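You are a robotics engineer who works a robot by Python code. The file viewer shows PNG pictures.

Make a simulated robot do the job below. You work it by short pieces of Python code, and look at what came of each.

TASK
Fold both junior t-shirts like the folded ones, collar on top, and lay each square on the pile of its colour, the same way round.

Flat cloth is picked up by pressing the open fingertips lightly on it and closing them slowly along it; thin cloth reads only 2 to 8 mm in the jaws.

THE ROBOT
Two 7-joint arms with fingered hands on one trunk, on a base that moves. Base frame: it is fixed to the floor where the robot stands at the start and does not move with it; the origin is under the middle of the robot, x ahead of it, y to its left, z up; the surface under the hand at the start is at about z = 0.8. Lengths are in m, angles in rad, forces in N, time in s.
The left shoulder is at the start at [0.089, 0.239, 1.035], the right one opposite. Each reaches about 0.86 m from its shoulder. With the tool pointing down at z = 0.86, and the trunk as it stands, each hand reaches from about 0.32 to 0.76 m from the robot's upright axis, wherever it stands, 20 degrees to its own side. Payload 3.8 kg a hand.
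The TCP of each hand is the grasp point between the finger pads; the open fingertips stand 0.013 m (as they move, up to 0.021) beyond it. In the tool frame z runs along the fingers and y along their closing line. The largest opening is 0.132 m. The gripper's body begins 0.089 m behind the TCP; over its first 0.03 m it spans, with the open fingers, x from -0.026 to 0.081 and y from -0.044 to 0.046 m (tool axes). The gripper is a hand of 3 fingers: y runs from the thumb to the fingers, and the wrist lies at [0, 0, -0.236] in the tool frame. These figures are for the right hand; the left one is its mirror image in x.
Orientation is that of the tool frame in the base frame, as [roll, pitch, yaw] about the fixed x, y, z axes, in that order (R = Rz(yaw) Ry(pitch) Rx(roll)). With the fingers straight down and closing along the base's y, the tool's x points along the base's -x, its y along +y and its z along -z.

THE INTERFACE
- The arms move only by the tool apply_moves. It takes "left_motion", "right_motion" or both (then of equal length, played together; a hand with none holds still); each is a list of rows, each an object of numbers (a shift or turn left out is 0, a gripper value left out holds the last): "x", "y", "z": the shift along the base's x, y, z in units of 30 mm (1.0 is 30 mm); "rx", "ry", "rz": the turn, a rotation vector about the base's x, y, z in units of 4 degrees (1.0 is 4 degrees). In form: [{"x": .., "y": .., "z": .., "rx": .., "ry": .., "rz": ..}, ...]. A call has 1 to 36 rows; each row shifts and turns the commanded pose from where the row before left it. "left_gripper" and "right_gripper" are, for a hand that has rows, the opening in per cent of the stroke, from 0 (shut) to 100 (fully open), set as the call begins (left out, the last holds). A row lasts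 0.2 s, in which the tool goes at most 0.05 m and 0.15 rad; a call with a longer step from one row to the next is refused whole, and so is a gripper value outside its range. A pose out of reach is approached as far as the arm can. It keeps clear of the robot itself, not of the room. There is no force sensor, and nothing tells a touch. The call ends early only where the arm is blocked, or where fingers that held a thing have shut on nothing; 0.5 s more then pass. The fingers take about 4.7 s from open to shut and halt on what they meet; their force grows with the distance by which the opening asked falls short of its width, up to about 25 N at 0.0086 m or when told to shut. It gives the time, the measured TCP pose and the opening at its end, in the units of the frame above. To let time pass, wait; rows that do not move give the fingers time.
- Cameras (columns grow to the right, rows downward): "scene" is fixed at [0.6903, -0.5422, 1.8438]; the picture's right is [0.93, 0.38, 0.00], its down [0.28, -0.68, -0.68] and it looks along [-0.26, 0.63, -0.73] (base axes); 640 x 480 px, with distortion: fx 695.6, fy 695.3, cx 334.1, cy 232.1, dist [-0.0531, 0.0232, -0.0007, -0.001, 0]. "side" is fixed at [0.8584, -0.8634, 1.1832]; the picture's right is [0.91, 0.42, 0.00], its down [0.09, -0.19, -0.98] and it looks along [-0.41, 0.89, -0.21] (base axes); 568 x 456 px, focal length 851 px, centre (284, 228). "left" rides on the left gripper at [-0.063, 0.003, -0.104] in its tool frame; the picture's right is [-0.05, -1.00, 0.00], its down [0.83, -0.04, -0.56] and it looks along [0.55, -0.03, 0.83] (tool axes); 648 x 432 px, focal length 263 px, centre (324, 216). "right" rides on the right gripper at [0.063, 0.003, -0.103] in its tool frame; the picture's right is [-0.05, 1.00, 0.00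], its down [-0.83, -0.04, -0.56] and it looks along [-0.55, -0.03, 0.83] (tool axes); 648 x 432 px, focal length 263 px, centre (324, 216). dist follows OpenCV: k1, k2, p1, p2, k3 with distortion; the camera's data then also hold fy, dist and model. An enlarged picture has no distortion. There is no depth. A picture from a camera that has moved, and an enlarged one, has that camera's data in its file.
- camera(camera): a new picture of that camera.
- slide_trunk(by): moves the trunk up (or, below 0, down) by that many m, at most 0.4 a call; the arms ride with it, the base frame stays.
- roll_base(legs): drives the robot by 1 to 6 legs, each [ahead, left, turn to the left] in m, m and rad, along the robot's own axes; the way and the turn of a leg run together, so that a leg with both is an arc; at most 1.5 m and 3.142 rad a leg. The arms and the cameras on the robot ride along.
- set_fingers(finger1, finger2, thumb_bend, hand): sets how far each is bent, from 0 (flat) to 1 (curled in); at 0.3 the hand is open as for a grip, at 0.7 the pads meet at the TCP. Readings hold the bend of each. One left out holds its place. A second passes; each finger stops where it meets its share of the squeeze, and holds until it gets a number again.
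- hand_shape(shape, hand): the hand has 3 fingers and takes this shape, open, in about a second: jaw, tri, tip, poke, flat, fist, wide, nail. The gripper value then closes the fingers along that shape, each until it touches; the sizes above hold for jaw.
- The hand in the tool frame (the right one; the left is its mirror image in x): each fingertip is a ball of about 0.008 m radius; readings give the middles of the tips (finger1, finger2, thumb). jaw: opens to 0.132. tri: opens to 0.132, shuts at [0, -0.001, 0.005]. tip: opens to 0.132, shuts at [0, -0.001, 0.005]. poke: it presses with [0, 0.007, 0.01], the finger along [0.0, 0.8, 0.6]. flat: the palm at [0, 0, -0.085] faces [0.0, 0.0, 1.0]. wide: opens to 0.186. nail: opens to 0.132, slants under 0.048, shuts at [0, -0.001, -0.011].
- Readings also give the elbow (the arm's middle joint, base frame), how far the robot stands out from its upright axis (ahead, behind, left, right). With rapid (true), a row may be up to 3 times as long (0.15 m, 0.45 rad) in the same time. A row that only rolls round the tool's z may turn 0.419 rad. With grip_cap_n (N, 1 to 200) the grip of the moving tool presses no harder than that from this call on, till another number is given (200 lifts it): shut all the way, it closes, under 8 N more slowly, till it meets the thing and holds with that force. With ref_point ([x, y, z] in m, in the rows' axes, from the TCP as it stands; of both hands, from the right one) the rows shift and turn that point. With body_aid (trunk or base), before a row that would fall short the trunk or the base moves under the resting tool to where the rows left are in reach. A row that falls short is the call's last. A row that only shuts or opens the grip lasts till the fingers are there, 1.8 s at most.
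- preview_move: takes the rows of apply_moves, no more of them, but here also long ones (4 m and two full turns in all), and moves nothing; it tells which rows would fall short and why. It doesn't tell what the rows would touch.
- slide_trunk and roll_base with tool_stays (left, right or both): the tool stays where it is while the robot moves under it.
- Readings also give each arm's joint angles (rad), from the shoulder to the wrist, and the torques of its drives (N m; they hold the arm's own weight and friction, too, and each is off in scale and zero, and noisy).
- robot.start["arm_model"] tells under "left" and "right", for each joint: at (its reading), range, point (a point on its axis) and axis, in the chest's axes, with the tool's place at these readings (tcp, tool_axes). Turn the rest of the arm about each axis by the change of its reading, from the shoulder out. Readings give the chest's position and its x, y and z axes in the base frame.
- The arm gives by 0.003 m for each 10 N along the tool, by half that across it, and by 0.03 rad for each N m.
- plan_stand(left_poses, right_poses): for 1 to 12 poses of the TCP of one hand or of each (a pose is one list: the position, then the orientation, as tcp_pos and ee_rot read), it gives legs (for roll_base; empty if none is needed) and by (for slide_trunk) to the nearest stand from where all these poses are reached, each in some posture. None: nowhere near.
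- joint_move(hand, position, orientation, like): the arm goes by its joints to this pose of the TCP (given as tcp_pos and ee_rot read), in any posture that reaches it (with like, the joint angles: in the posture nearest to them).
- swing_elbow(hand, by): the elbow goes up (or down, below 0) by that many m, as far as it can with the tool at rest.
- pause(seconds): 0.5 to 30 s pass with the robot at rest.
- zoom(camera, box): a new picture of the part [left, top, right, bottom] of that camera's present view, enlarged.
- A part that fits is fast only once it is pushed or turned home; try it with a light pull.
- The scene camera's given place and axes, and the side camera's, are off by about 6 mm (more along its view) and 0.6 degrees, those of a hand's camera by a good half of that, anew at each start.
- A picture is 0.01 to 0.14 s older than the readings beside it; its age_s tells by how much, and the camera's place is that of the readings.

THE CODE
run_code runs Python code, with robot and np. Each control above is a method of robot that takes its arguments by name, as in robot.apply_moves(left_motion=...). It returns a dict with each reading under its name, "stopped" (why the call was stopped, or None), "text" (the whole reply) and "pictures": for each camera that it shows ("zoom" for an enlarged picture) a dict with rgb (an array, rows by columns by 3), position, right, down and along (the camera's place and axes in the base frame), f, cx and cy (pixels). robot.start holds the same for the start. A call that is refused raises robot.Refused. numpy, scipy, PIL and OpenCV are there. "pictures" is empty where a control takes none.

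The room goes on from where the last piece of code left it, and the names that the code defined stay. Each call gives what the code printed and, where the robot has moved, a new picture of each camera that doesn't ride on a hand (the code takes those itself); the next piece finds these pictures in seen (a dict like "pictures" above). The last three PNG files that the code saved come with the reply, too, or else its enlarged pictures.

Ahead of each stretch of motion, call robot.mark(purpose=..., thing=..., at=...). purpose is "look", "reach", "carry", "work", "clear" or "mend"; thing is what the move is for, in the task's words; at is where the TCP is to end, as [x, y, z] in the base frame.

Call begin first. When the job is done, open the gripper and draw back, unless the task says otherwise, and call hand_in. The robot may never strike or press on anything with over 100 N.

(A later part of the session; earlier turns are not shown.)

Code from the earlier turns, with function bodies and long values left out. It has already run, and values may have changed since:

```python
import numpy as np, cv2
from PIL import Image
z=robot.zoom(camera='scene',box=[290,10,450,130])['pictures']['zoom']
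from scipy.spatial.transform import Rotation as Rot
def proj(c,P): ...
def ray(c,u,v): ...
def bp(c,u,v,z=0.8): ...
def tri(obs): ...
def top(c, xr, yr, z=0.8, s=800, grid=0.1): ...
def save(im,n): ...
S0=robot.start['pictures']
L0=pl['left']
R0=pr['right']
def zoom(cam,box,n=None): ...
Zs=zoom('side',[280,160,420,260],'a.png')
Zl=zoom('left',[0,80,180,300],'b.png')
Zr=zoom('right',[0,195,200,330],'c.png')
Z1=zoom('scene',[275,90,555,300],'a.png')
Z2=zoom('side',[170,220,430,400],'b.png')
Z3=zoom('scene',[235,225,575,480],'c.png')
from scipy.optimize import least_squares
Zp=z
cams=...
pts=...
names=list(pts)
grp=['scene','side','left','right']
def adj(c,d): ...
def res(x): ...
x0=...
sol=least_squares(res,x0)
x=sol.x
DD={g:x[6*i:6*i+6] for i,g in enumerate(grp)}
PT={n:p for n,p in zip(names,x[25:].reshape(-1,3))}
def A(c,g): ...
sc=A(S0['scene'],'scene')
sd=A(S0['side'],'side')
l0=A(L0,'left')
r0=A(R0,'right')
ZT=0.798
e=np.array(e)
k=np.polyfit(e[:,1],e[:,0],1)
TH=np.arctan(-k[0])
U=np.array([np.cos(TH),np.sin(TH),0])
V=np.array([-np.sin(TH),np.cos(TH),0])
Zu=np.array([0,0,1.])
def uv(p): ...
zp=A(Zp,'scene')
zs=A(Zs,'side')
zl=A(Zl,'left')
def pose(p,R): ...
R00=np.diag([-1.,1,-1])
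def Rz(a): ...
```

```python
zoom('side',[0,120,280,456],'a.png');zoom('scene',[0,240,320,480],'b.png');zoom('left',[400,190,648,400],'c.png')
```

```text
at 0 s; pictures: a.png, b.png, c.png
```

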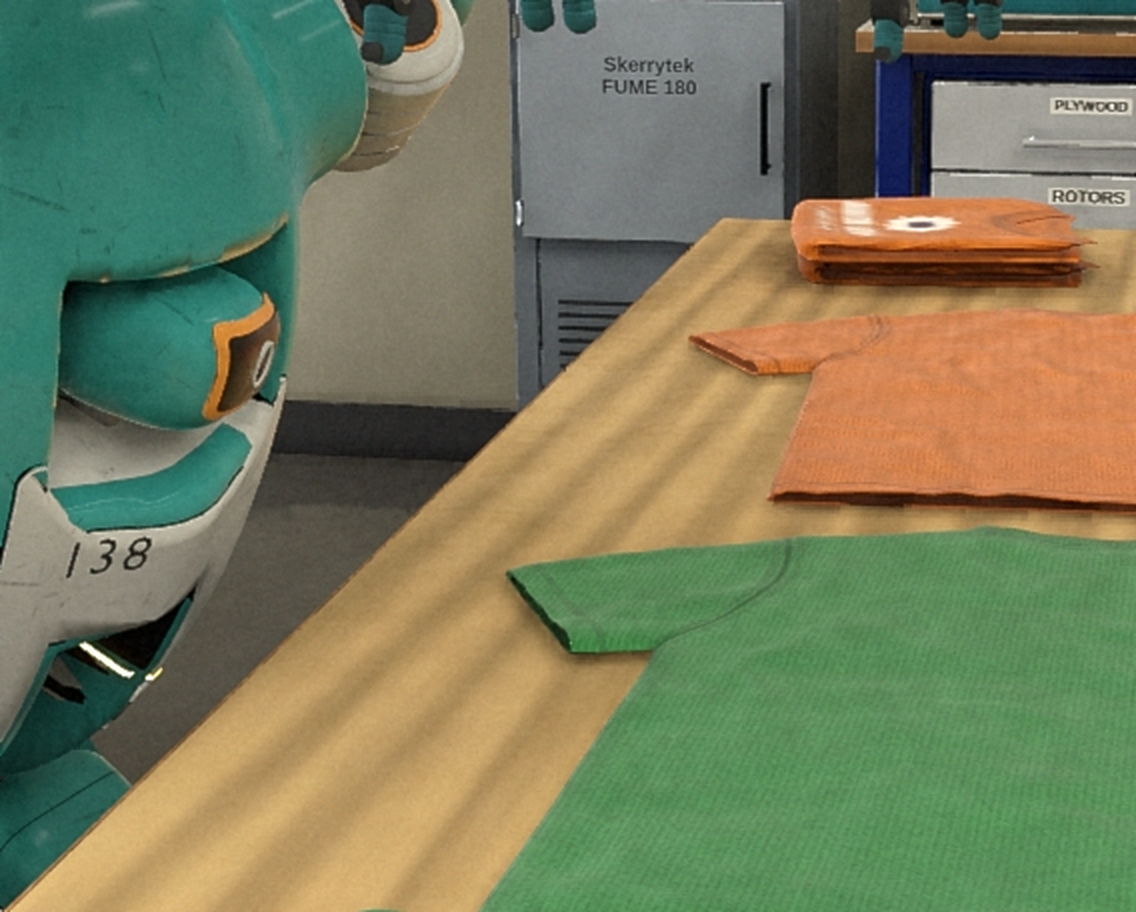

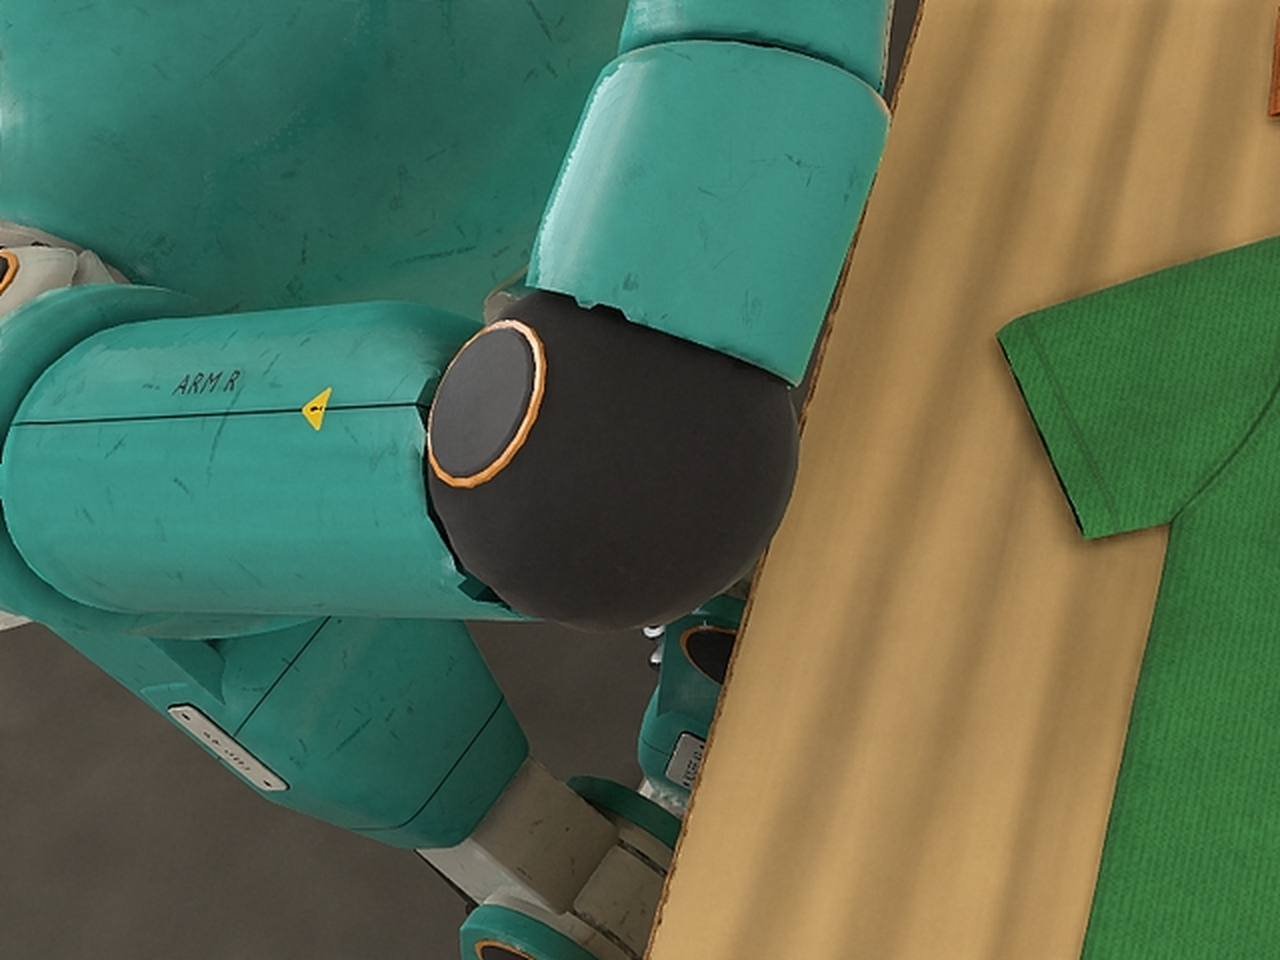

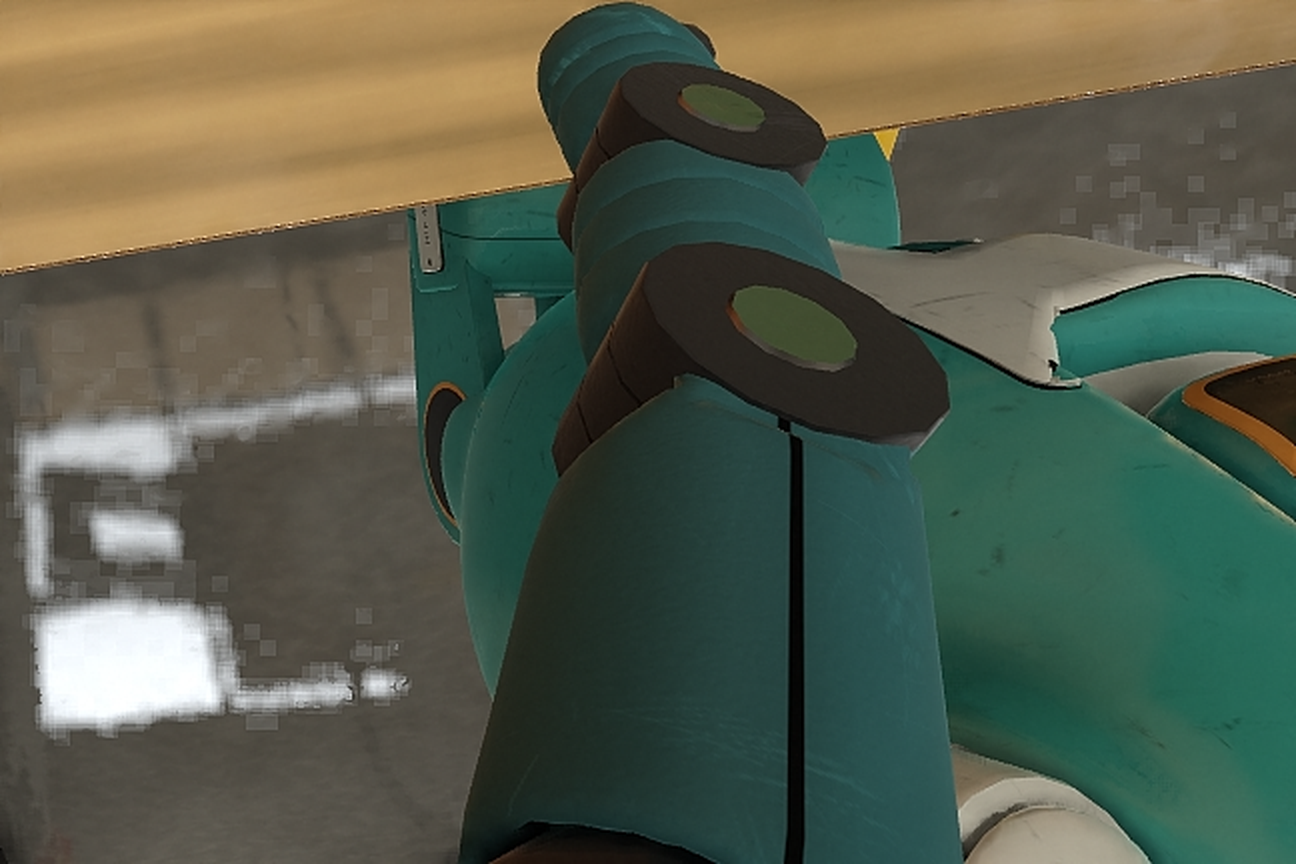

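```python
AM=robot.start['arm_model']
def fk(h,q,chp,chA):
    m=AM[h];R=np.eye(3);t=np.zeros(3);pts_=[]
    for i in range(7):
        ax=np.array(m['axis'][i]);ax/=np.linalg.norm(ax);p=np.array(m['point'][i])
        pts_.append(R@p+t)
        Ri=Rot.from_rotvec(ax*(q[i]-m['at'][i])).as_matrix()
        t=t+R@(p-Ri@p);R=R@Ri
    C=np.array(chA).T
    return C@(R@np.array(m['tcp'])+t)+chp, C@R@np.array(m['tool_axes']).T, [C@p+chp for p in pts_]
chp0=np.array(robot.start['chest position']);chA0=robot.start['chest axes']
def ik(h,p,R,q0,chp=chp0,chA=chA0,w=.003):
    rg=np.array(AM[h]['range'])
    def f(q):
        pp,RR,_=fk(h,q,chp,chA)
        return np.r_[pp-p,.25*Rot.from_matrix(RR@R.T).as_rotvec(),w*(q-q0)]
    s=least_squares(f,np.clip(q0,rg[:,0]+.021,rg[:,1]-.021),bounds=(rg[:,0]+.02,rg[:,1]-.02))
    return s.x,np.linalg.norm(s.fun[:6])
for h in('left','right'):
    p,R,ps=fk(h,AM[h]['at'],chp0,chA0);print(h,p.round(3),np.round(ps,3))
def Ry(a): return Rot.from_rotvec([0,a,0]).as_matrix()
def Rx(a): return Rot.from_rotvec([a,0,0]).as_matrix()
d2r=np.pi/180
def track(h,poses,q=None,n=8):
    q=np.array(AM[h]['at']) if q is None else q
    for p,yaw,T in poses:
        pass
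def pathik(h,way,q=None,n=8,verbose=True):
    # way: list of (p,yaw_deg,tilt rotvec deg)
    q=np.array(AM[h]['at']) if q is None else q
    for a,b in zip(way[:-1],way[1:]):
        worst=0
        for s in np.linspace(0,1,n+1)[1:]:
            p=np.array(a[0])*(1-s)+np.array(b[0])*s;yw=a[1]*(1-s)+b[1]*s;tl=np.array(a[2])*(1-s)+np.array(b[2])*s
            q,e=ik(h,p,Rot.from_rotvec(tl*d2r).as_matrix()@Rz(yw*d2r)@R00,q);worst=max(worst,e)
        if verbose: print(h,b,q.round(2),round(worst,4),fk(h,q,chp0,chA0)[2][3].round(2))
    return q
o=(0,0,0)
pathik('left',[([.352,.488,1.039],0,o),([.6,.2,.9],90,o),([.70,.2,.815],90,o),([.72,.2,.815],90,o),([.55,.2,.95],90,o),([.42,.2,.83],90,(0,-40,0)),([.30,.2,.815],90,o),([.62,.2,.83],90,(0,30,0))])
for yw in(-90,-270):
  pathik('right',[([.3,.033,1.085],0,o),([.55,-.15,.9],yw,o),([.68,-.13,.815],yw,o),([.52,-.13,.82],yw,(0,-40,0)),([.40,-.13,.815],yw,o),([.55,-.13,.82],yw,(0,30,0))],n=16)
print('belly',[ (lambda d,c:(c['position']+d*(0-c['position'][1])/d[1]).round(3))(ray(sd,*q),sd) for q in [(105,240),(95,300),(75,335),(45,380)]])
print('cabinet',bp(l0,485/2,645/2,.05),bp(l0,620/2,625/2,.05),bp(sc,20,148,.05))
```

```text
left [0.352 0.488 1.039] [[0.065 0.174 1.033]
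 [0.089 0.239 1.035]
 [0.071 0.317 1.089]
 [0.056 0.501 1.223]
 [0.151 0.512 1.252]
 [0.35  0.486 1.276]
 [0.351 0.487 1.221]]
right [0.3   0.033 1.085] [[ 0.065 -0.174  1.033]
 [ 0.093 -0.232  1.058]
 [ 0.177 -0.243  1.105]
 [ 0.37  -0.241  1.225]
 [ 0.364 -0.151  1.267]
 [ 0.3    0.033  1.321]
 [ 0.3    0.033  1.266]]
left ([0.6, 0.2, 0.9], 90, (0, 0, 0)) [-0.9   2.55  1.57  1.48 -1.29  1.4   0.75] 0.0496 [0.31 0.42 1.14]
left ([0.7, 0.2, 0.815], 90, (0, 0, 0)) [-1.09  2.55  1.57  1.4  -1.4   1.1   0.65] 0.1161 [0.31 0.43 1.1 ]
left ([0.72, 0.2, 0.815], 90, (0, 0, 0)) [-1.09  2.55  1.57  1.38 -1.4   1.07  0.63] 0.1292 [0.31 0.43 1.1 ]
left ([0.55, 0.2, 0.95], 90, (0, 0, 0)) [-0.78  2.55  1.57  1.51 -1.22  1.56  0.81] 0.1135 [0.3  0.42 1.16]
left ([0.42, 0.2, 0.83], 90, (0, -40, 0)) [-1.13  2.36  1.54  2.49 -2.3   1.35  1.74] 0.0282 [0.27 0.48 1.1 ]
left ([0.3, 0.2, 0.815], 90, (0, 0, 0)) [-1.03  2.3   1.57  2.49 -1.49  1.32  1.49] 0.0274 [0.25 0.48 1.12]
left ([0.62, 0.2, 0.83], 90, (0, 30, 0)) [-1.06  2.55  1.57  1.35 -1.09  1.49  0.61] 0.1402 [0.31 0.43 1.1 ]
right ([0.55, -0.15, 0.9], -90, (0, 0, 0)) [ 2.16  1.08 -1.38  1.62 -1.35  1.6  -2.12] 0.0 [ 0.37 -0.39  1.12]
right ([0.68, -0.13, 0.815], -90, (0, 0, 0)) [ 2.07  0.66 -1.44  0.8  -1.44  1.52 -2.55] 0.0 [ 0.42 -0.27  1.06]
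right ([0.52, -0.13, 0.82], -90, (0, -40, 0)) [ 1.97  1.15 -1.53  2.34 -2.36  1.43 -1.36] 0.0 [ 0.36 -0.42  1.07]
right ([0.4, -0.13, 0.815], -90, (0, 0, 0)) [ 2.03  1.18 -1.42  2.25 -1.5   1.42 -1.63] 0.0 [ 0.35 -0.42  1.09]
right ([0.55, -0.13, 0.82], -90, (0, 30, 0)) [ 2.02  0.69 -1.44  0.91 -1.14  1.89 -2.45] 0.0 [ 0.41 -0.29  1.05]
right ([0.55, -0.15, 0.9], -270, (0, 0, 0)) [ 2.55  1.05 -1.97  1.62 -1.07  1.29  0.9 ] 0.0 [ 0.35 -0.36  1.2 ]
right ([0.68, -0.13, 0.815], -270, (0, 0, 0)) [ 2.24  0.64 -1.92  0.8  -1.02  1.34  0.53] 0.0 [ 0.41 -0.26  1.1 ]
right ([0.52, -0.13, 0.82], -270, (0, -40, 0)) [ 2.49  1.04 -2.14  2.34 -2.34  1.12  2.1 ] 0.0 [ 0.36 -0.36  1.19]
right ([0.4, -0.13, 0.815], -270, (0, 0, 0)) [ 2.55  1.11 -2.06  2.24 -1.35  1.02  1.45] 0.0 [ 0.34 -0.38  1.2 ]
right ([0.55, -0.13, 0.82], -270, (0, 30, 0)) [ 2.21  0.68 -1.9   0.91 -0.79  1.72  0.57] 0.0 [ 0.41 -0.27  1.1 ]
belly [array([0.211, 0.   , 0.937]), array([0.191, 0.   , 0.855]), array([0.156, 0.   , 0.802]), array([0.1  , 0.   , 0.728])]
cabinet [-1.21247642  0.96393525  0.05      ] [-1.07989977  0.50687008  0.05      ] [-1.23447068  0.94575065  0.05      ]
at 0 s; pictures: none, as the robot has not moved
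```

```python
st=robot.start
def cur(h,s=None):
    s=s or st
    return np.array(s[h+'_tcp_pos']),Rot.from_euler('xyz',s[h+'_ee_rot']).as_matrix()
def ori(yaw,tilt=(0,0,0)): return Rot.from_rotvec(np.array(tilt,float)*d2r).as_matrix()@Rz(yaw*d2r)@R00
def rows_from(p,R,poses):
    out=[]
    for p2,R2 in poses:
        p2=np.array(p2,float);d=(p2-p)/.03;r=Rot.from_matrix(R2@R.T).as_rotvec()/(4*d2r)
        out.append(dict(x=float(d[0]),y=float(d[1]),z=float(d[2]),rx=float(r[0]),ry=float(r[1]),rz=float(r[2])));p,R=p2,R2
    return out
def prev(L=None,R_=None):
    kw={}
    if L: kw['left_motion']=rows_from(*cur('left'),L)
    if R_: kw['right_motion']=rows_from(*cur('right'),R_)
    r=robot.preview_move(**kw);print(r['text']);return r
for xx in (.66,.69,.72):
    prev(L=[([.6,.2,.9],ori(90)),([xx,.2,.815],ori(90))])
prev(L=[([.6,.2,.9],ori(90)),([.68,.2,.815],ori(90)),([.55,.2,.95],ori(90,(0,-20,0))),([.42,.2,.83],ori(90,(0,-40,0))),([.40,.2,.9],ori(90)),([.30,.2,.815],ori(90)),([.45,.2,.95],ori(90,(0,15,0))),([.58,.2,.83],ori(90,(0,30,0)))])
prev(R_=[([.55,-.15,.9],ori(-90)),([.68,-.13,.815],ori(-90)),([.52,-.13,.82],ori(-90,(0,-40,0))),([.36,-.13,.815],ori(-90)),([.55,-.13,.82],ori(-90,(0,30,0)))])
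q,e=ik('left',np.array([.6,.2,.9]),ori(90),np.array([2.1,1,-1.4,1.6,-1.35,1.6,0]));print(q,e,fk('left',q,chp0,chA0)[2][3])
for xx in (.68,.70,.72,.74):
    q,e=ik('left',np.array([xx,.2,.815]),ori(90),q);print(xx,q.round(2),e)
```

```text
every row is in reach
left fingertips at the last pose, as now bent (base frame): [[0.586, 0.212, 0.81], [0.586, 0.188, 0.81], [0.735, 0.2, 0.811]]
every row is in reach
left fingertips at the last pose, as now bent (base frame): [[0.616, 0.212, 0.81], [0.616, 0.188, 0.81], [0.765, 0.2, 0.811]]
left hand would fall short: row 2 (row 2: the arm is stretched; short by 0.003 m and 0.0 rad; the last pose is in reach with the trunk moved by -0.05 m; with body_aid the robot looks for a place from which the rows are in reach)
left fingertips at the last pose, as now bent (base frame): [[0.646, 0.212, 0.81], [0.646, 0.188, 0.81], [0.795, 0.2, 0.811]]
left hand would fall short: row 4, 5, 6 (row 4: joint 4, 6 at its end (1 is at the shoulder); short by 0.057 m and 0.122 rad; another posture of the arm reaches the last pose; with body_aid the robot looks for a place from which the rows are in reach)
left fingertips at the last pose, as now bent (base frame): [[0.513, 0.212, 0.863], [0.513, 0.188, 0.863], [0.643, 0.2, 0.789]]
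every row is in reach
right fingertips at the last pose, as now bent (base frame): [[0.612, -0.118, 0.779], [0.612, -0.142, 0.779], [0.483, -0.13, 0.854]]
[ 2.16554587  1.0867039  -1.4394201   1.39496732 -1.347895    1.59605347
  0.78497678] 3.674938135753476e-05 [0.36927498 0.38979337 1.1222367 ]
0.68 [ 2.05  0.81 -1.48  0.88 -1.4   1.49  0.51] 8.832499403951619e-05
0.7 [ 2.06  0.71 -1.48  0.66 -1.4   1.51  0.39] 5.8996791351172405e-05
0.72 [ 2.08  0.5  -1.48  0.21 -1.4   1.55  0.16] 0.0023325374744635986
0.74 [ 2.08  0.49 -1.49  0.19 -1.4   1.51  0.15] 0.016818544575625368
at 0 s; pictures: scene, side
```

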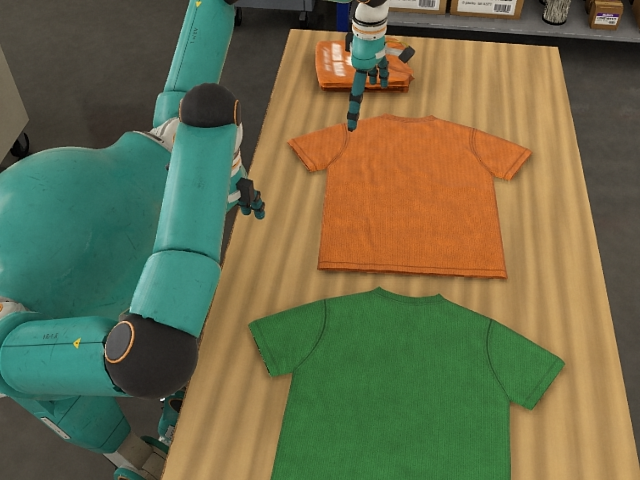

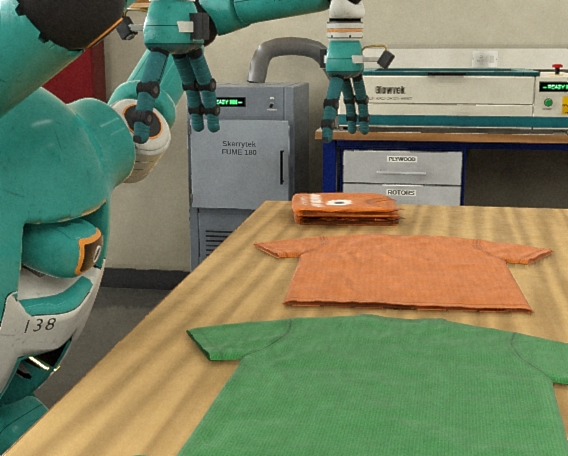

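```python
import io,contextlib
for xx in (.73,.74,.75,.76,.78,.80,.82,.85):
    r=robot.preview_move(left_motion=rows_from(*cur('left'),[([.6,.22,.9],ori(90)),([xx,.22,.815],ori(90))]));print(xx,r['text'].split('\n')[0][28:260])
for xx in (.68,.70,.72,.74,.76,.78):
    r=robot.plan_stand(left_poses=[pose([xx,0.2,0.815],ori(90))],right_poses=[pose([xx,-0.2,0.815],ori(-90))]); print(xx,r['text'].replace('\n',' '))
print(robot.start['text'])
```

```text
0.73 row 2 (row 2: the arm is stretched; short by 0.015 m and 0.0 rad; the last pose is in reach with the trunk moved by -0.1 m; with body_aid the robot looks for a place from which the rows are in reach)
0.74 row 2 (row 2: the arm is stretched; short by 0.026 m and 0.0 rad; no clear posture reaches the last pose from here; it does with the base 0.1 m ahead and 0.0 to the left; it does with the tool turned by [0.0, -0.524, 0.0] rad about 
0.75 row 2 (row 2: the arm is stretched; short by 0.037 m and 0.0 rad; no clear posture reaches the last pose from here; it does with the base 0.1 m ahead and 0.0 to the left; it does with the tool turned by [0.0, -0.524, 0.0] rad about 
0.76 row 2 (row 2: the arm is stretched; short by 0.047 m and 0.0 rad; no clear posture reaches the last pose from here; it does with the base 0.1 m ahead and 0.0 to the left; it does with the tool turned by [0.0, -0.524, 0.0] rad about 
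0.78 row 2 (row 2: the arm is stretched; short by 0.069 m and 0.0 rad; no clear posture reaches the last pose from here; it does with the base 0.1 m ahead and 0.0 to the left and the trunk moved by -0.15; it does with the tool turned by 
0.8 row 2 (row 2: the arm is stretched; short by 0.089 m and 0.0 rad; no clear posture reaches the last pose from here; it does with the base 0.2 m ahead and 0.0 to the left; with body_aid the robot looks for a place from which the rows
0.82 row 2 (row 2: the arm is stretched; short by 0.111 m and 0.0 rad; no clear posture reaches the last pose from here; it does with the base 0.2 m ahead and 0.0 to the left; with body_aid the robot looks for a place from which the rows
0.85 row 2 (row 2: the arm is stretched; short by 0.141 m and 0.0 rad; no clear posture reaches the last pose from here; it does with the base 0.2 m ahead and 0.0 to the left; with body_aid the robot looks for a place from which the rows
0.68 legs: [[0.15, 0.0, 0.0]] by: 0.1
0.7 legs: [[0.225, -0.15, 0.0]] by: 0.1
0.72 legs: [[0.225, -0.15, 0.0]] by: 0.1
0.74 legs: [[0.225, -0.15, 0.0]] by: 0.1
0.76 legs: [[0.225, -0.15, 0.0]] by: 0.1
0.78 legs: [[0.225, -0.15, 0.0]] by: 0.1
time_s: 0.0
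left_tcp_pos: [0.3521, 0.4881, 1.0393]
left_ee_rot: [3.134, 0.007, -3.141]
left_grip_width: 0.1319
left_shape: jaw
left_bend: [0.3, 0.3, 0.3]
left_fingertips: [[-0.012, 0.0743, 0.005], [0.0117, 0.074, 0.0051], [0.0, -0.0752, 0.005]]
left_joint angles: [1.272, 2.351, -0.592, 1.796, -0.93, 1.684, -1.443]
left_joint torques: [2.69, 9.94, 4.85, -3.08, 0.07, -0.1, -0.18]
left_elbow: [0.056, 0.5011, 1.2229]
right_tcp_pos: [0.2999, 0.033, 1.0847]
right_ee_rot: [3.141, -0.002, -3.131]
right_grip_width: 0.1319
right_shape: jaw
right_bend: [0.3, 0.3, 0.3]
right_fingertips: [[0.0115, 0.074, 0.005], [-0.012, 0.0742, 0.0045], [0.0005, -0.0752, 0.0033]]
right_joint angles: [2.552, 0.667, -0.993, 1.824, -0.944, 1.84, -2.817]
right_joint torques: [12.33, 3.63, 4.97, -3.45, 0.03, -0.1, -0.01]
right_elbow: [0.3699, -0.2409, 1.2251]
trunk travel left (down, up): [-0.344, 0.138]
robot x, y, heading: [-0.0007, -0.0002, 0.0]
stands out: [0.44, 0.28, 0.57, 0.31]
chest position: [0.0478, -0.0, 1.0428]
chest axes: [[0.8697, 0.0, -0.4936], [0.0, 1.0, 0.0], [0.4936, 0.0, 0.8697]]
at 0 s; pictures: scene, side
```

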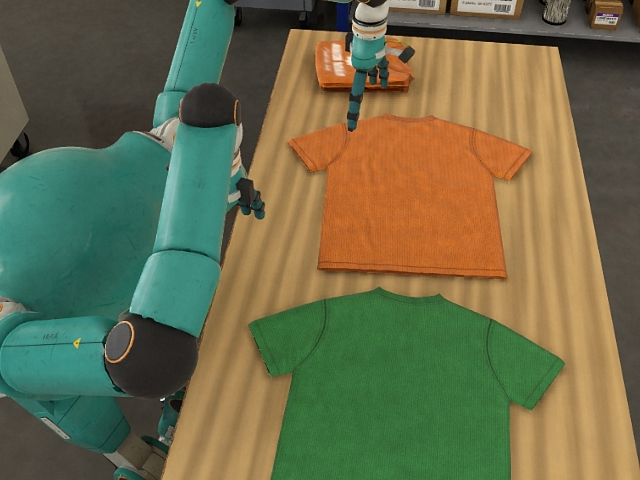

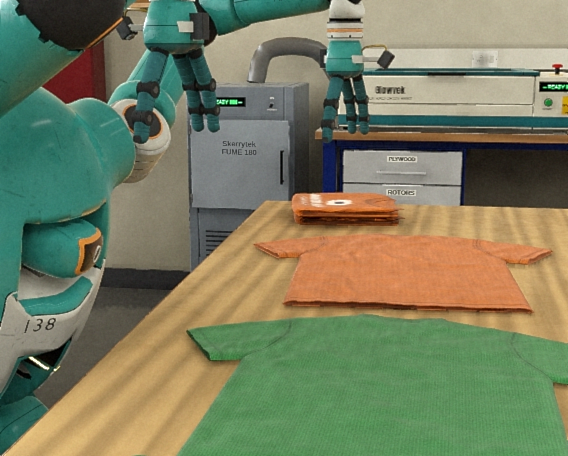

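```python
Zt=A(zoom('side',[0,120,280,456]),'side');Zc=A(zoom('left',[400,190,648,400]),'left');Zb=A(zoom('scene',[0,240,320,480]),'scene')
def mir(c):
    o=dict(c);M=np.array([1,-1,1.])
    for k in('position','right','down','along'):o[k]=c[k]*M
    return o
def symtri(c,a,b): return tri([(c,a[0]/2,a[1]/2),(mir(c),b[0]/2,b[1]/2)])
print('plate top',symtri(Zt,(35,467),(285,378)))
print('notch',symtri(Zt,(48,648),(193,597)))
print('visor top',symtri(Zt,(215,324),(268,294)))
print('recess top',symtri(Zt,(65,281),(287,220)))
print('plate top L',tri([(Zt,285/2,378/2),(Zc,1055/2,385/2)]))
def aty(c,q,y):
    d=ray(c,q[0]/2,q[1]/2);return (c['position']+d*(y-c['position'][1])/d[1]).round(3)
for q in[(1040,235),(940,242),(850,243),(1230,265),(897,200),(870,135)]: print(q,aty(Zc,q,0.0),aty(Zc,q,-0.04))
for q in[(297,300),(270,460),(230,545),(190,620),(140,695),(95,745),(130,785)]: print(q,aty(Zt,q,0.0),aty(Zt,q,0.04))
print('knee etc',[ (q,aty(Zb,q,-.06)) for q in[(530,760),(440,850),(660,880),(500,950)]])
print(Zt['rgb'].shape,Zc['rgb'].shape)
```

```text
plate top (array([ 0.14036163, -0.09267827,  0.8834072 ]), [array([0.2, 0.7]), array([-0.3, -0.5])])
notch (array([ 0.10455476, -0.05192614,  0.77413129]), [array([1.8, 3.8]), array([-1.7, -3.5])])
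visor top (array([ 0.18711009, -0.02164518,  0.94284434]), [array([-1., -3.]), array([0.9, 3. ])])
recess top (array([ 0.15437013, -0.08177095,  0.96909028]), [array([-0.1, -0.3]), array([0. , 0.3])])
plate top L (array([0.14028354, 0.0939764 , 0.88166251]), [array([0.5, 0.8]), array([0.6, 1.4])])
(1040, 235) [ 0.125 -0.     0.776] [ 0.102 -0.04   0.746]
(940, 242) [0.091 0.    0.741] [ 0.065 -0.04   0.709]
(850, 243) [0.057 0.    0.702] [ 0.028 -0.04   0.666]
(1230, 265) [0.161 0.    0.836] [ 0.141 -0.04   0.811]
(897, 200) [0.093 0.    0.711] [ 0.067 -0.04   0.676]
(870, 135) [ 0.111 -0.     0.678] [ 0.086 -0.04   0.64 ]
(297, 300) [0.219 0.    0.95 ] [0.189 0.04  0.939]
(270, 460) [0.199 0.    0.87 ] [0.169 0.04  0.856]
(230, 545) [0.173 0.    0.824] [0.142 0.04  0.808]
(190, 620) [0.147 0.    0.781] [0.114 0.04  0.763]
(140, 695) [0.112 0.    0.736] [0.078 0.04  0.716]
(95, 745) [0.081 0.    0.704] [0.045 0.04  0.682]
(130, 785) [0.102 0.    0.686] [0.067 0.04  0.663]
knee etc [((530, 760), array([ 0.035, -0.06 ,  0.452])), ((440, 850), array([-0.079, -0.06 ,  0.249])), ((660, 880), array([ 0.096, -0.06 ,  0.353])), ((500, 950), array([-0.072, -0.06 ,  0.108]))]
(456, 568, 3) (432, 648, 3)
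at 0 s; pictures: 041_zoom.png, 042_zoom.png, 043_zoom.png
```

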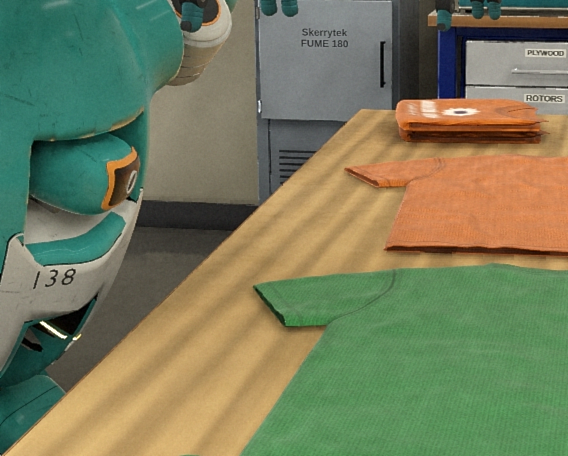

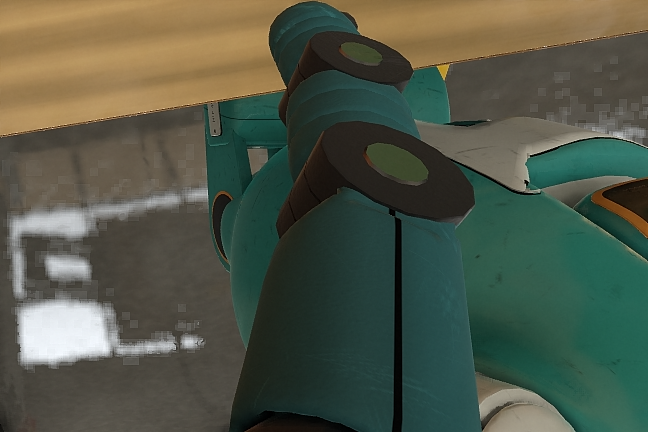

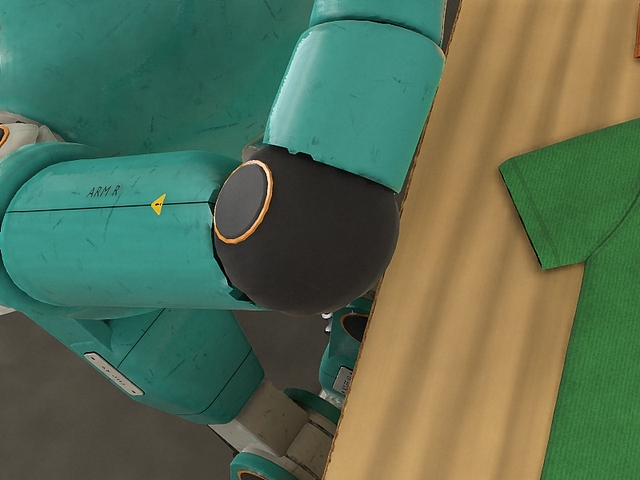

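```python
def upd(r):
    global st
    st=r
    if r.get('stopped'): print('STOPPED',r['stopped'])
    return r
def W(u,v,z=0): return u*U+v*V+z*Zu
def leg_to(u,v,hd):
    x,y,h=st['robot x, y, heading']; p=W(u,v)-np.array([x,y,0]); p=Rz(-h)@p; th=hd-h
    k=1 if abs(th)<1e-4 else (th/2)/np.sin(th/2)
    a=Rz(-th/2)@p*k
    return [float(a[0]),float(a[1]),float(th)]
def show():
    x,y,h=st['robot x, y, heading'];print('t',st['time_s'],'base uv',uv(np.array([x,y,0]))[:2],'hd',round((h-TH)/d2r,1),'chest',st['chest position'])
    for h in('left','right'):
        p,R=cur(h);print(h,'uv',uv(p),'w',st[h+'_grip_width'],'q',st[h+'_joint angles'],'tips',st[h+'_fingertips'])
lg=leg_to(-0.07,0.35,TH);print(lg)
robot.mark(purpose='reach',thing='orange t-shirt',at=[float(a) for a in W(.31,.49,.82)])
upd(robot.roll_base(legs=[lg]));show()
Zp2=zoom('scene',[290,10,450,130],'a.png')
```

```text
[-0.11578631156331204, 0.3386191884059851, 0.26816526870852925]
t 3.9 base uv [-0.0706  0.3606] hd -0.0 chest [-0.1162, 0.3401, 1.0428]
left uv [0.2804 0.8478 1.0396] w 0.1319 q [1.272, 2.351, -0.592, 1.796, -0.93, 1.684, -1.443] tips [[-0.012, 0.0743, 0.005], [0.0117, 0.074, 0.0051], [0.0, -0.0752, 0.005]]
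right uv [0.2298 0.3929 1.0847] w 0.1319 q [2.552, 0.665, -0.993, 1.824, -0.944, 1.84, -2.817] tips [[0.0115, 0.074, 0.005], [-0.012, 0.0742, 0.0045], [0.0005, -0.0752, 0.0033]]
at 4 s; pictures: scene, side, a.png
```

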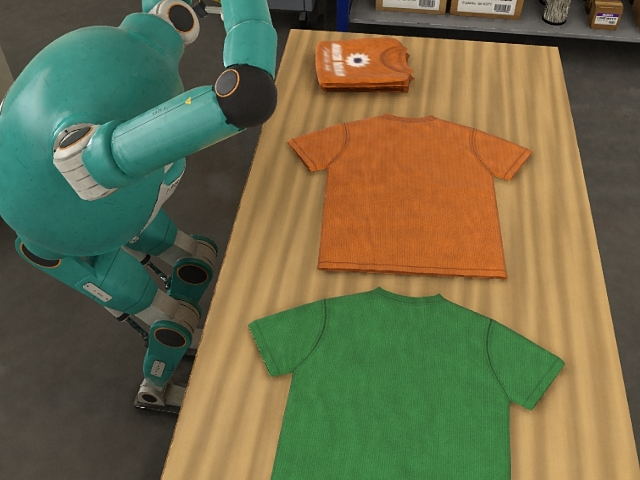

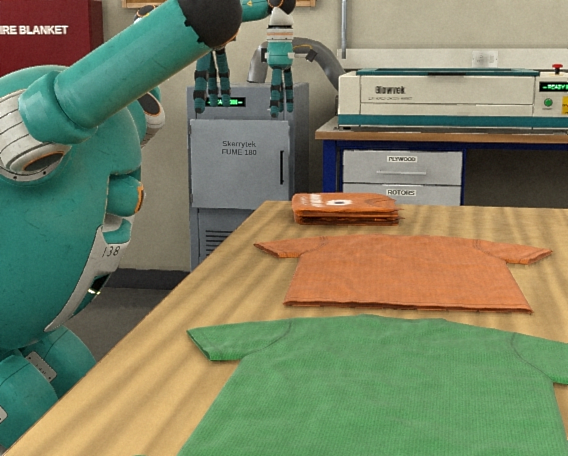

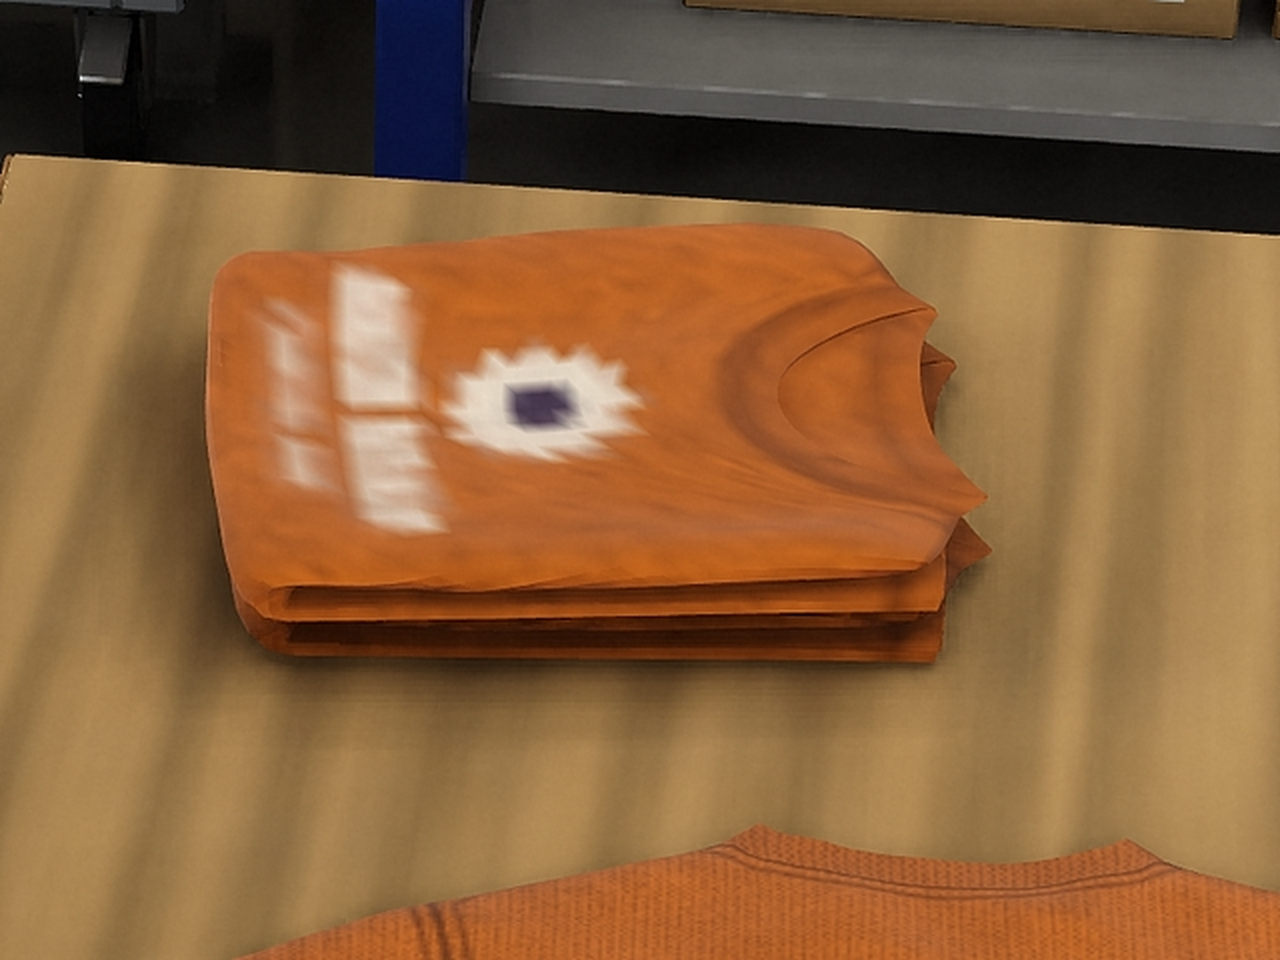

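```python
zp2=A(Zp2,'scene')
def T2(*obs): 
    p,e=tri([(c,a/2,b/2) for c,a,b in obs]);return uv(p),np.round(e,1).tolist()
print('logo',T2((zp2,542,406),(zs,483,398),(zl,100,528)))
print('tip near',T2((zp2,988,497),(zs,1006,450)))
print('tip far',T2((zp2,937,309),(zs,947,379)))
print('neck front',T2((zp2,779,392),(zs,761,397)))
print('hem corner top shirt',T2((zp2,940,610),(zs,955,508)))
print('fold in',T2((zp2,287,598),(zs,185,470)))
def topuv(c,ur,vr,z=0.8,s=1500,grid=0.05):
    c=dict(c);M=Rz(-TH)
    for k in('position','right','down','along'):c[k]=M@c[k]
    return top(c,ur,vr,z,s,grid)
save(topuv(zp2,(.25,.65),(.62,1.02),z=.83,s=2200),'a.png')
def frame(hn,hf,cn,cf):
    O=(PT[hn]+PT[hf])/2;a=(PT[cn]+PT[cf])/2-O;a[2]=0;a/=np.linalg.norm(a);c=np.cross(a,Zu);O=O.copy();O[2]=0
    return O,a,c
O,a_,c_=frame('o_hem_n','o_hem_f','o_c_n','o_c_f')
for n in names:
    if n[0]=='o':print(n,round((PT[n]-O)@a_,3),round((PT[n]-O)@c_,3))
print(np.degrees(np.arctan2(c_[1],c_[0])))
```

```text
logo (array([0.4173, 0.8237, 0.8317]), [[1.1, 0.5], [0.3, 0.7], [0.4, 1.3]])
tip near (array([0.5621, 0.7976, 0.8271]), [[-0.1, 0.1], [0.2, 0.2]])
tip far (array([0.5421, 0.9045, 0.8268]), [[0.7, 0.1], [-0.7, 0.2]])
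neck front (array([0.4927, 0.8423, 0.8313]), [[0.5, 0.1], [-0.5, 0.2]])
hem corner top shirt (array([0.55  , 0.7426, 0.8215]), [[0.6, 0.1], [-0.6, 0.2]])
fold in (array([0.3484, 0.7107, 0.831 ]), [[2.0, 0.0], [-2.3, 0.2]])
o_hem_n -0.001 -0.184
o_hem_f 0.001 0.184
o_st_n 0.375 -0.282
o_sb_n 0.278 -0.221
o_ap_n 0.29 -0.185
o_ap_f 0.291 0.185
o_st_f 0.379 0.283
o_sb_f 0.279 0.222
o_sh_n 0.456 -0.153
o_sh_f 0.458 0.156
o_c_n 0.502 -0.057
o_c_f 0.503 0.057
18.46967408445444
at 4 s; pictures: a.png
```

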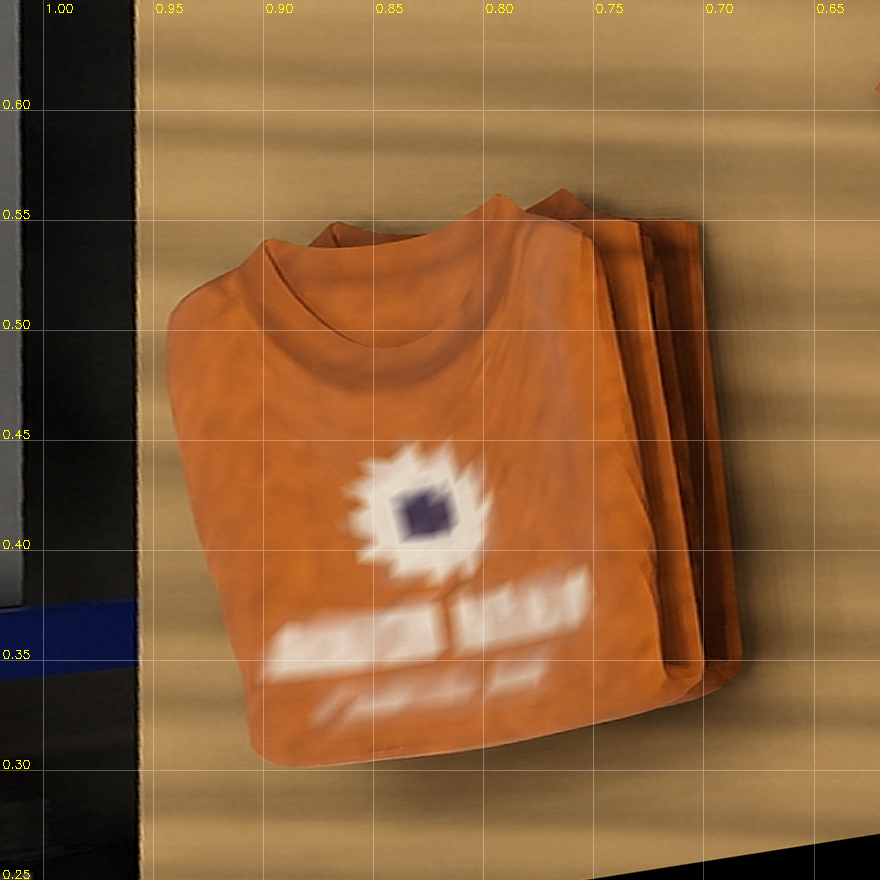

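```python
from scipy.interpolate import CubicSpline, PchipInterpolator
from scipy.spatial.transform import Slerp
CMD={h:cur(h) for h in('left','right')}
def sync():
    for h in('left','right'): CMD[h]=cur(h)
def S(a,c,z): return O+a*a_+c*c_+z*Zu
def so(yaw,lean_c=0,lean_a=0):
    # yaw in the shirt frame; lean_c: wrist leans toward +c (deg); lean_a: wrist leans toward +a
    return Rot.from_rotvec((a_*lean_c-c_*lean_a)*d2r).as_matrix()@Rz(np.arctan2(c_[1],c_[0])+yaw*d2r)@R00
def sac(p): return np.round([(p-O)@a_,(p-O)@c_,p[2]],4)
def ease(t,k=.6): return (1-k)*t+k*(t*t*(3-2*t))
def spline(h,way,n,ts=None,k=.6):
    P=[CMD[h][0]]+[np.array(w[0],float) for w in way];Rs=[CMD[h][1]]+[w[1] for w in way]
    if ts is None:
        d=[np.linalg.norm(P[i+1]-P[i])+.1*Rot.from_matrix(Rs[i+1]@Rs[i].T).magnitude()+1e-6 for i in range(len(way))]
        ts=np.r_[0,np.cumsum(d)]/sum(d)
    else: ts=np.r_[0,ts]
    f=PchipInterpolator(ts,np.array(P));sl=Slerp(ts,Rot.from_matrix(np.array(Rs)))
    T=np.clip(ease(np.arange(1,n+1)/n,k),0,ts[-1])
    return [(f(t),sl(t).as_matrix()) for t in T]
def go(L=None,R=None,gl=None,gr=None,check=True,dry=False,**kw):
    a={}
    if L is not None: a['left_motion']=rows_from(*CMD['left'],L)
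    if R is not None: a['right_motion']=rows_from(*CMD['right'],R)
    if check or dry:
        t=robot.preview_move(**a)['text']
        if dry or 'every row is in reach' not in t:
            print('PREVIEW',t); 
            return None
    if gl is not None:a['left_gripper']=gl
    if gr is not None:a['right_gripper']=gr
    r=upd(robot.apply_moves(**a,**kw))
    if L is not None: CMD['left']=L[-1]
    if R is not None: CMD['right']=R[-1]
    for h in('left','right'):
        p,Rm=cur(h);print(h,'sac',sac(p),'err mm',np.round((p-CMD[h][0])*1e3,1),'rot',round(Rot.from_matrix(Rm@CMD[h][1].T).magnitude(),3),'w',r[h+'_grip_width'])
    return r
def mark(p,t,at): robot.mark(purpose=p,thing=t,at=[float(x) for x in at])
GL=(.355,-.268+.026);GR=(.026,-.184+.026)
L=spline('left',[(S(.47,-.24,.96),so(55)),(S(*GL,.845),so(90))],18)
R=spline('right',[(S(.07,-.18,.95),so(-60)),(S(*GR,.845),so(-90))],18)
mark('reach','orange t-shirt',S(*GL,.81))
go(L,R,28,28);show()
def hand(h,n=None):
    c=robot.camera(camera=h)['pictures'][h]
    if n: Image.fromarray(c['rgb']).resize((1296,864),Image.LANCZOS).save(n)
    return c
L1=hand('left','a.png');R1=hand('right','b.png')
```

```text
left sac [ 0.3556 -0.2415  0.8449] err mm [ 0.3  0.7 -0.1] rot 0.007 w 0.0365
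right sac [ 0.0262 -0.1583  0.845 ] err mm [-0.3  0.2  0. ] rot 0.002 w 0.0377
t 7.9 base uv [-0.0706  0.3608] hd -0.0 chest [-0.116, 0.3403, 1.0425]
left uv [0.3228 0.499  0.8449] w 0.0365 q [-0.747, 2.562, 1.396, 2.124, -1.3, 1.278, 1.415] tips [[-0.0119, 0.026, 0.005], [0.0114, 0.0259, 0.0053], [0.0002, -0.029, 0.0044]]
right uv [0.4237 0.1747 0.845 ] w 0.0377 q [2.0, 1.251, -1.342, 1.93, -1.433, 1.51, -2.063] tips [[0.0116, 0.0262, 0.0041], [-0.0119, 0.026, 0.0044], [-0.0001, -0.027, 0.0045]]
at 8 s; pictures: scene, side, a.png, b.png
```

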